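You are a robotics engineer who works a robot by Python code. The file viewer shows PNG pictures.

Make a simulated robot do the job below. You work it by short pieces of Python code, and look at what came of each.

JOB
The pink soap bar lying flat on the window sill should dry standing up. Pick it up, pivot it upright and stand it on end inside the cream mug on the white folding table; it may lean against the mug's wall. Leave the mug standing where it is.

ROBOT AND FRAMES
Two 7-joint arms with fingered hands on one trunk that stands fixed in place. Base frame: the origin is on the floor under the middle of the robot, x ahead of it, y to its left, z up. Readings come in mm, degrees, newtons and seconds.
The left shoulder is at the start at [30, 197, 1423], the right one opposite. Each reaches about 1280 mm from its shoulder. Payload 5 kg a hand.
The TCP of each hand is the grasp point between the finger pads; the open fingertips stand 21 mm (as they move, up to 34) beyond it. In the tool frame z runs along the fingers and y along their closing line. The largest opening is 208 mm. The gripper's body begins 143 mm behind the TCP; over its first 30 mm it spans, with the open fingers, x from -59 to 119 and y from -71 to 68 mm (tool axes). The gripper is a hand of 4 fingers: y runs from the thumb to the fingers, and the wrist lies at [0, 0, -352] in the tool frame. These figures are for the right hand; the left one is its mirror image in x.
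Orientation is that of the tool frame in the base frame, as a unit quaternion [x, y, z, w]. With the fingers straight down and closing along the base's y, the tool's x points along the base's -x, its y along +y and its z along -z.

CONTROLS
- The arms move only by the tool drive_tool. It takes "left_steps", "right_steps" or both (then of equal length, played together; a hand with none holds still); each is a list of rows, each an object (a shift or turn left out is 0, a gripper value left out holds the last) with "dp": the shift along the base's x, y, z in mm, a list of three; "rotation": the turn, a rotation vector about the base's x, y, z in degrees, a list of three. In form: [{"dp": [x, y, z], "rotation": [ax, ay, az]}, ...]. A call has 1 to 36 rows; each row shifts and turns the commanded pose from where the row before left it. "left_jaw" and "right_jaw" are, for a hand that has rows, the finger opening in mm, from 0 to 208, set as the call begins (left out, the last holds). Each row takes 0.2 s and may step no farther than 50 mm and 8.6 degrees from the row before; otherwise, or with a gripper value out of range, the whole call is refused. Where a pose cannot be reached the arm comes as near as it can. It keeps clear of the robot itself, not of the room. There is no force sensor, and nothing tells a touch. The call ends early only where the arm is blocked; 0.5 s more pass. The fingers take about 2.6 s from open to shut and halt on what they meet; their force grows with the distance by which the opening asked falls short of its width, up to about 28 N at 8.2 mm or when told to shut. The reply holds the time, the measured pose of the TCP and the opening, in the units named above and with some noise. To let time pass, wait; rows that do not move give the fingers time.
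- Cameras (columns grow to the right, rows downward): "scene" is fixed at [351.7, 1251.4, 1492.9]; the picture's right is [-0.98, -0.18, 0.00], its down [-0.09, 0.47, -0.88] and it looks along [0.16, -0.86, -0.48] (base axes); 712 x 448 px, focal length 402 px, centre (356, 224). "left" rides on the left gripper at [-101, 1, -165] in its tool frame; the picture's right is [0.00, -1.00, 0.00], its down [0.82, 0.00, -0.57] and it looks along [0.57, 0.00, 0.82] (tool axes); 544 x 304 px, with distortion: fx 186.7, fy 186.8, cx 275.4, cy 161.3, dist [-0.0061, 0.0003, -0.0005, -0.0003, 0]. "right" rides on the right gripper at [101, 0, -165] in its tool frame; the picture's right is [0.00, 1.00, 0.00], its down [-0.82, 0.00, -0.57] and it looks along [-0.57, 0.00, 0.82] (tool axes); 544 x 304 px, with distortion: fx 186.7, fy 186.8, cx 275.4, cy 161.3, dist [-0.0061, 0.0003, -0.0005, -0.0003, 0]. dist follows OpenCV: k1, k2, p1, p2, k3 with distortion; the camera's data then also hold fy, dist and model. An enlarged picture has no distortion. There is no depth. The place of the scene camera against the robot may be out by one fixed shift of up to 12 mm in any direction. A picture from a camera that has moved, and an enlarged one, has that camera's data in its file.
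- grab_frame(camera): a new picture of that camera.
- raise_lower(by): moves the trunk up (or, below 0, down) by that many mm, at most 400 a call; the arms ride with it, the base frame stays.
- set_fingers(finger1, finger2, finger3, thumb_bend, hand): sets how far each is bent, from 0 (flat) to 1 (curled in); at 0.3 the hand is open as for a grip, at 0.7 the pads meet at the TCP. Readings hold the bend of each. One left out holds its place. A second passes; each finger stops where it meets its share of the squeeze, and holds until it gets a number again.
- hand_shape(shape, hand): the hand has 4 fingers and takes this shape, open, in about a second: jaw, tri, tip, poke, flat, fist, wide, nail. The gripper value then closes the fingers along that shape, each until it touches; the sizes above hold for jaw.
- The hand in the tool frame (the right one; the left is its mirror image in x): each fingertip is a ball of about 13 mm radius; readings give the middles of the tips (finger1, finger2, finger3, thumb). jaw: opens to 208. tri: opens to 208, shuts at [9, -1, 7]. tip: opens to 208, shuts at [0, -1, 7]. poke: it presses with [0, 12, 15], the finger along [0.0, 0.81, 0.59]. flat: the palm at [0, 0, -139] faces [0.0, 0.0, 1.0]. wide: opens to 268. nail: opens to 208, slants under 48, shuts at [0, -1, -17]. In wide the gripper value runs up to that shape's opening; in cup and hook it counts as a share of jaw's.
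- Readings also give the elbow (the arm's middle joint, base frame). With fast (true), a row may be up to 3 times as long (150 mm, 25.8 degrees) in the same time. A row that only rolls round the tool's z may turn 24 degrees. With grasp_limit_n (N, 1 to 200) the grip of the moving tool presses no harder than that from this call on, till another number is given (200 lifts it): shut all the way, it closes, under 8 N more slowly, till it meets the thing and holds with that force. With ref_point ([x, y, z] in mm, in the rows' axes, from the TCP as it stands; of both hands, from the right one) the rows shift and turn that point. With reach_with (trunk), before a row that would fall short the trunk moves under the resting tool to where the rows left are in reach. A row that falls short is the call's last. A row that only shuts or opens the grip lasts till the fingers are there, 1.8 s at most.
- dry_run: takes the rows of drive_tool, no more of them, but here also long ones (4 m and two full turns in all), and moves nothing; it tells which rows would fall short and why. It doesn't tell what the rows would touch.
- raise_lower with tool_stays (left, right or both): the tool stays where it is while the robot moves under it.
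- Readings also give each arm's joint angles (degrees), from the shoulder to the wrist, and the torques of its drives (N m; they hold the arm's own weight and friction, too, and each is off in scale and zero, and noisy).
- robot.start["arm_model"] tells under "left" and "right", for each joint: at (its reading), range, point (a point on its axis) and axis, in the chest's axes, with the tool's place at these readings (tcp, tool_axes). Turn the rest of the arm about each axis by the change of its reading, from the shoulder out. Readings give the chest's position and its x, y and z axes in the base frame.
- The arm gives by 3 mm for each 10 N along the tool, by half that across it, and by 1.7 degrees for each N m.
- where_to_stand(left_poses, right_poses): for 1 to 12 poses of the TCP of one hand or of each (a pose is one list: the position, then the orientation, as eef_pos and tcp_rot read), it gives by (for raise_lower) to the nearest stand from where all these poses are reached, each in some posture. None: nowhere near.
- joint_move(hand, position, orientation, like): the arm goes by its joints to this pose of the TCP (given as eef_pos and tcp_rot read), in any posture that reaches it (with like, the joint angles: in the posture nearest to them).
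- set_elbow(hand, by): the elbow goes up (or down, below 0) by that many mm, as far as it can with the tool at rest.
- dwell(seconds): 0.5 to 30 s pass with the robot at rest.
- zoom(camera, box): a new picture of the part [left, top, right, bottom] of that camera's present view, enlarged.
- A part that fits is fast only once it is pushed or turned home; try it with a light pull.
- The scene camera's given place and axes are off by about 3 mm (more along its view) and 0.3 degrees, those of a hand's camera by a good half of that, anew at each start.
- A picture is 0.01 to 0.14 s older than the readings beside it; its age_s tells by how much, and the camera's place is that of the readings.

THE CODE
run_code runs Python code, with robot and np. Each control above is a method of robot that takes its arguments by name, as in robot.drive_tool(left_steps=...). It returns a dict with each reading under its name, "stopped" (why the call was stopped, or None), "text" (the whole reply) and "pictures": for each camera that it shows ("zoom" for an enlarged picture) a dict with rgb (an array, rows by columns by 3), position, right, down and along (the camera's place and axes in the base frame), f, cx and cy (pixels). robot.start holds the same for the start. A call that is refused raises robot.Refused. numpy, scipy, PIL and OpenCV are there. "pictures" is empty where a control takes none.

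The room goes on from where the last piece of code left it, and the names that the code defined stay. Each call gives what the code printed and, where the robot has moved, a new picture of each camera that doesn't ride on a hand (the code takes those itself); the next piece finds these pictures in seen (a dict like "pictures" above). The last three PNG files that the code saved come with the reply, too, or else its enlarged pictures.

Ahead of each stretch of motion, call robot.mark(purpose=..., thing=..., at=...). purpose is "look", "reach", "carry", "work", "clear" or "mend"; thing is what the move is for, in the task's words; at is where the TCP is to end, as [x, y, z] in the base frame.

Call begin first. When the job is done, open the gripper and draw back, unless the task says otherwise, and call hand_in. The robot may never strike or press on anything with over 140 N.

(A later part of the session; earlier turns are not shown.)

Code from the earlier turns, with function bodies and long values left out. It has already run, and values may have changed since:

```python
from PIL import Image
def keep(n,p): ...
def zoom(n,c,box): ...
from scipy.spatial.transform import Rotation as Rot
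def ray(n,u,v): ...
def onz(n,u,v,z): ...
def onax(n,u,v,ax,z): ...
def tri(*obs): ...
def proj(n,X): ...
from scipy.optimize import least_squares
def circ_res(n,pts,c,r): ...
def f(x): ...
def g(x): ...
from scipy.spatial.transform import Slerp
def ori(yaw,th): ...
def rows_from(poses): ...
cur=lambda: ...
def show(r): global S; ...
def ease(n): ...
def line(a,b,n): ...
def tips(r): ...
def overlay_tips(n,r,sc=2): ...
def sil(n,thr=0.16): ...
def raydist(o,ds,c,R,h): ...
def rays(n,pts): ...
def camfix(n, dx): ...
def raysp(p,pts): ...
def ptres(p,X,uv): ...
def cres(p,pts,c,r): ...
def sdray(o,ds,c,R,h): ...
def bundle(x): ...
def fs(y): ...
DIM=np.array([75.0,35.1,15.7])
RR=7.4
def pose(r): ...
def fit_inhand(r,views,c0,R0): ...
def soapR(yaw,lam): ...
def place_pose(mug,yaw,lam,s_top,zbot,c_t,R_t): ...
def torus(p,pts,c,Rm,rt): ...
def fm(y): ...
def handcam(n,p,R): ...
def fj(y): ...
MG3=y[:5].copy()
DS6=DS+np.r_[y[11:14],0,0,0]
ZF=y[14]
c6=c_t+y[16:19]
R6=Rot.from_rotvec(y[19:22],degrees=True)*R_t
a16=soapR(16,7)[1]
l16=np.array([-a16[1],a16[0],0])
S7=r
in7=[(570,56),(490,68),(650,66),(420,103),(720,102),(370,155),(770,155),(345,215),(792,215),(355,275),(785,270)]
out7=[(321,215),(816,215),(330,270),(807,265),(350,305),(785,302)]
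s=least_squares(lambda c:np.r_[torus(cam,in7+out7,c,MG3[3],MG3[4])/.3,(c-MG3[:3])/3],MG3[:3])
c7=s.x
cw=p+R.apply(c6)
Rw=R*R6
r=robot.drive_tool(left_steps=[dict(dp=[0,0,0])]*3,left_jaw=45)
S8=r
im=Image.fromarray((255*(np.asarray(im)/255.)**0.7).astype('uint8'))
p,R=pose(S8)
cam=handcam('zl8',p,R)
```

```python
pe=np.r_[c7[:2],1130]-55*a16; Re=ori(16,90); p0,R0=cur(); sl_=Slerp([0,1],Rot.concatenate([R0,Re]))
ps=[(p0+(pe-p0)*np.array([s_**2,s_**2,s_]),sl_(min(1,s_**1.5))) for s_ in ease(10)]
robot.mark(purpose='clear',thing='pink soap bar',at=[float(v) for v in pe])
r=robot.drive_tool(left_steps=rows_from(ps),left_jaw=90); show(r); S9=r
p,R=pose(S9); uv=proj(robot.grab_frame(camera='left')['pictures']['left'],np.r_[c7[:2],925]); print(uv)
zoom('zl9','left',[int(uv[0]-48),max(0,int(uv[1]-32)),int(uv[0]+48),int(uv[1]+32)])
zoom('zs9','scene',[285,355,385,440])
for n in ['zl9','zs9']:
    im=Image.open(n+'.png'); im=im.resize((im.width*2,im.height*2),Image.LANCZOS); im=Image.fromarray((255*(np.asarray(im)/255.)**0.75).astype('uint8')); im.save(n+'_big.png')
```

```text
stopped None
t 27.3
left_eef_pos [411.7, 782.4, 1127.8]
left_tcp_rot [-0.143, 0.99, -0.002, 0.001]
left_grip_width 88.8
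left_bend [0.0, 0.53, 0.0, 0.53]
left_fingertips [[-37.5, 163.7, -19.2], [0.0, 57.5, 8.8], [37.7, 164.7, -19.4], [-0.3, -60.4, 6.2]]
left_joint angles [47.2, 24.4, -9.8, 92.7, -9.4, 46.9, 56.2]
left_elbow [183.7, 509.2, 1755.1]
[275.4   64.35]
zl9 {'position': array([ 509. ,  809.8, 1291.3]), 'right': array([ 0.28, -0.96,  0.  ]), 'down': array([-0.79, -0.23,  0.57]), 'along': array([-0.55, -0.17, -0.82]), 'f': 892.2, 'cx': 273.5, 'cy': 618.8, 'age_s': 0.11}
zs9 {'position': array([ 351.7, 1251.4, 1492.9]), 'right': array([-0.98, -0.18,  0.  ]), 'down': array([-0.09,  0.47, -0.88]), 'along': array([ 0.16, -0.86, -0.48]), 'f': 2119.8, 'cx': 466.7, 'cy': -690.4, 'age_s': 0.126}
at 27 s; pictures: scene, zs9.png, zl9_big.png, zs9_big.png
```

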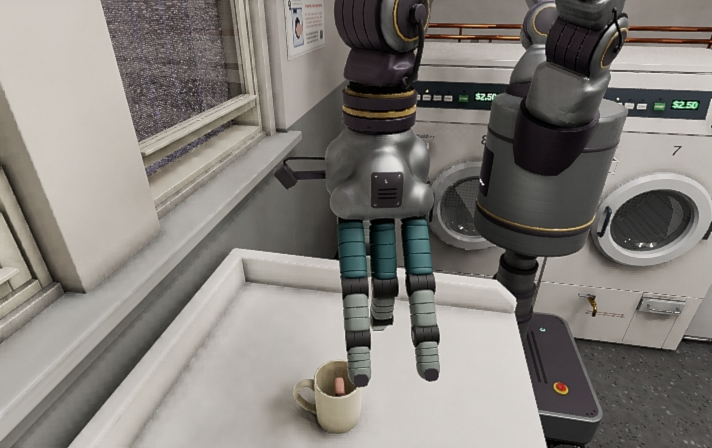

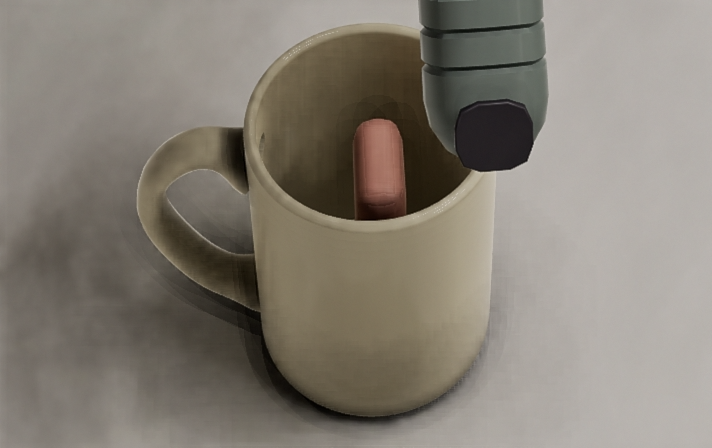

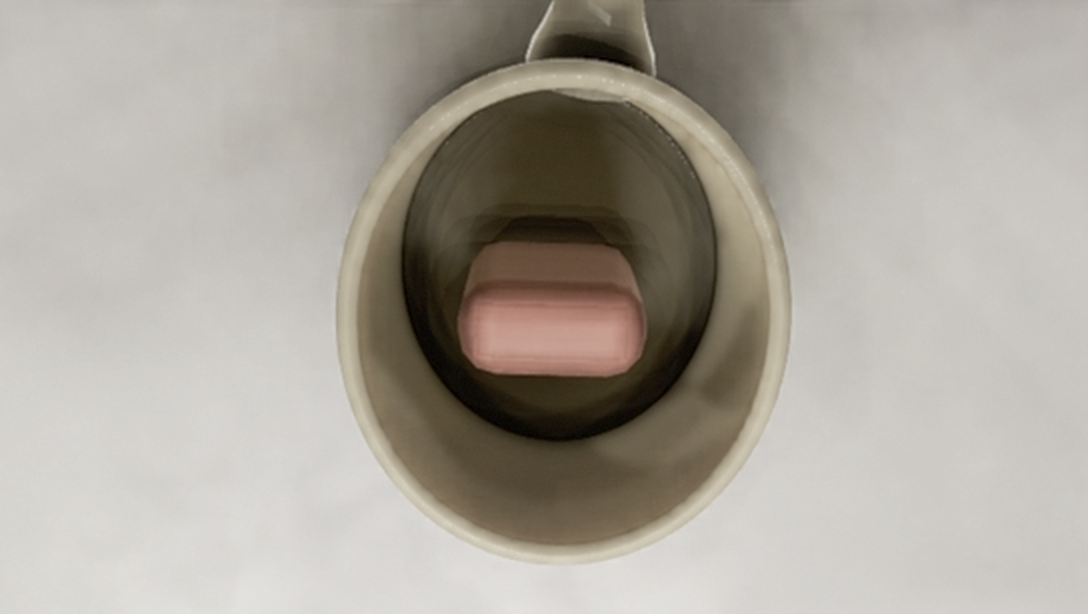

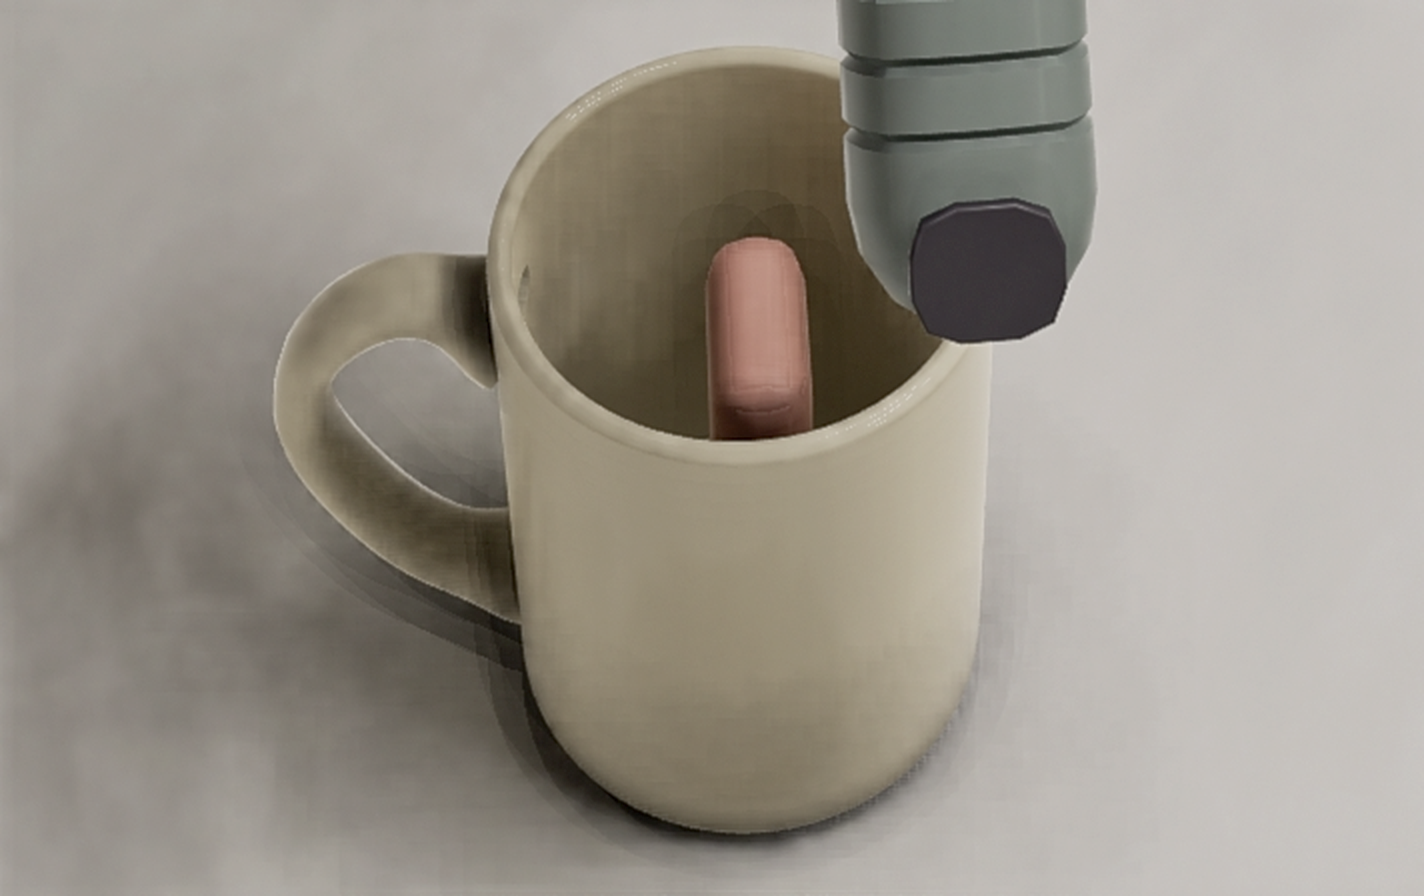

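```python
r=robot.dwell(seconds=2); S10=r
zoom('zl10','left',[int(uv[0]-48),max(0,int(uv[1]-32)),int(uv[0]+48),int(uv[1]+32)])
zoom('zs10','scene',[285,355,385,440])
p,R=pose(S10)
lp=np.array([(458,325),(470,362),(500,375),(550,376),(605,377),(638,360),(646,325),(632,272),(610,245),(555,242),(500,241),(475,262),(465,292)])/2
sp=np.array([(707,290),(715,255),(755,237),(795,250),(806,290),(810,350),(813,420),(708,360),(710,425)])/2
Rs0_,_=soapR(16,0)
def ff(y):
    Rs=Rot.from_rotvec(y[3:],degrees=True)*Rs0_;res=[]
    for cam,s_ in ((handcam('zl9',*pose(S9)),lp),(camfix('zs9',DS6),sp)):
        o,d=raysp(cam,s_);res.append(sdray(o,d,y[:3],Rs,DIM/2-RR)-RR)
    return np.concatenate(res)
s=least_squares(ff,[462,795,895,0,0,0]);ax=(Rot.from_rotvec(s.x[3:],degrees=True)*Rs0_).apply([1,0,0])
print('centre',s.x[:3],'tilt',np.degrees(np.arccos(abs(ax[2]))),'bottom',s.x[2]-37.5,'floor',ZF,np.std(s.fun))
for n in('zs9','zs10'):
    q=sil(n,0.25);print(n,q.min(0),q.max(0))
print('mug shift mm',onz('zs9',737/2,465/2,946)-onz('zs_mug2',730/2,472/2,946))
```

```text
zl10 {'position': array([ 509.8,  808.7, 1292. ]), 'right': array([ 0.29, -0.96,  0.  ]), 'down': array([-0.79, -0.23,  0.57]), 'along': array([-0.55, -0.17, -0.82]), 'f': 892.2, 'cx': 273.5, 'cy': 618.8, 'age_s': 0.104}
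zs10 {'position': array([ 351.7, 1251.4, 1492.9]), 'right': array([-0.98, -0.18,  0.  ]), 'down': array([-0.09,  0.47, -0.88]), 'along': array([ 0.16, -0.86, -0.48]), 'f': 2119.8, 'cx': 466.7, 'cy': -690.4, 'age_s': 0.12}
centre [460.32 796.25 896.77] tilt 0.36225032728983336 bottom 859.2736760440459 floor 858.1619826855773 0.44211399529160367
zs9 [354.5 117.5] [406.5 219.5]
zs10 [354.5 117.5] [406.5 219.5]
mug shift mm [-0.76 -1.37  0.  ]
at 29 s; pictures: scene, zl10.png, zs10.png
```

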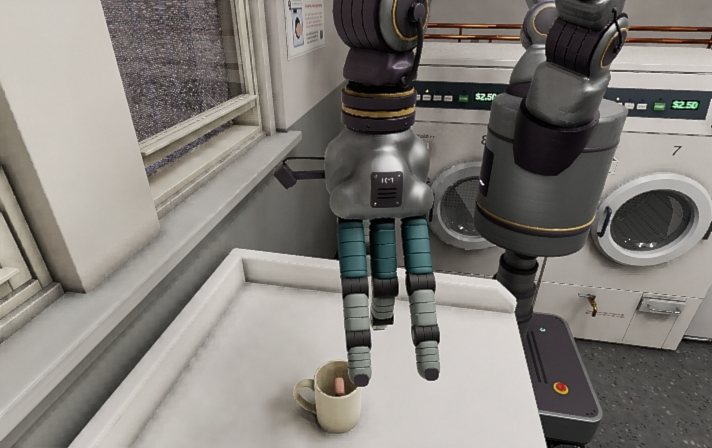

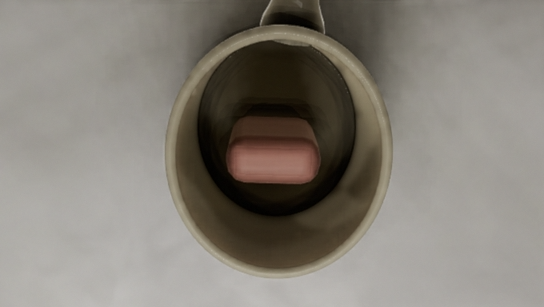

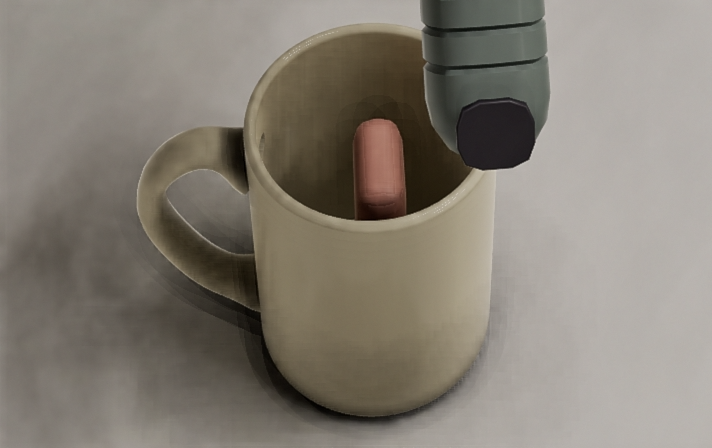

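Request:
hand_in()

```text
Handed in.
```

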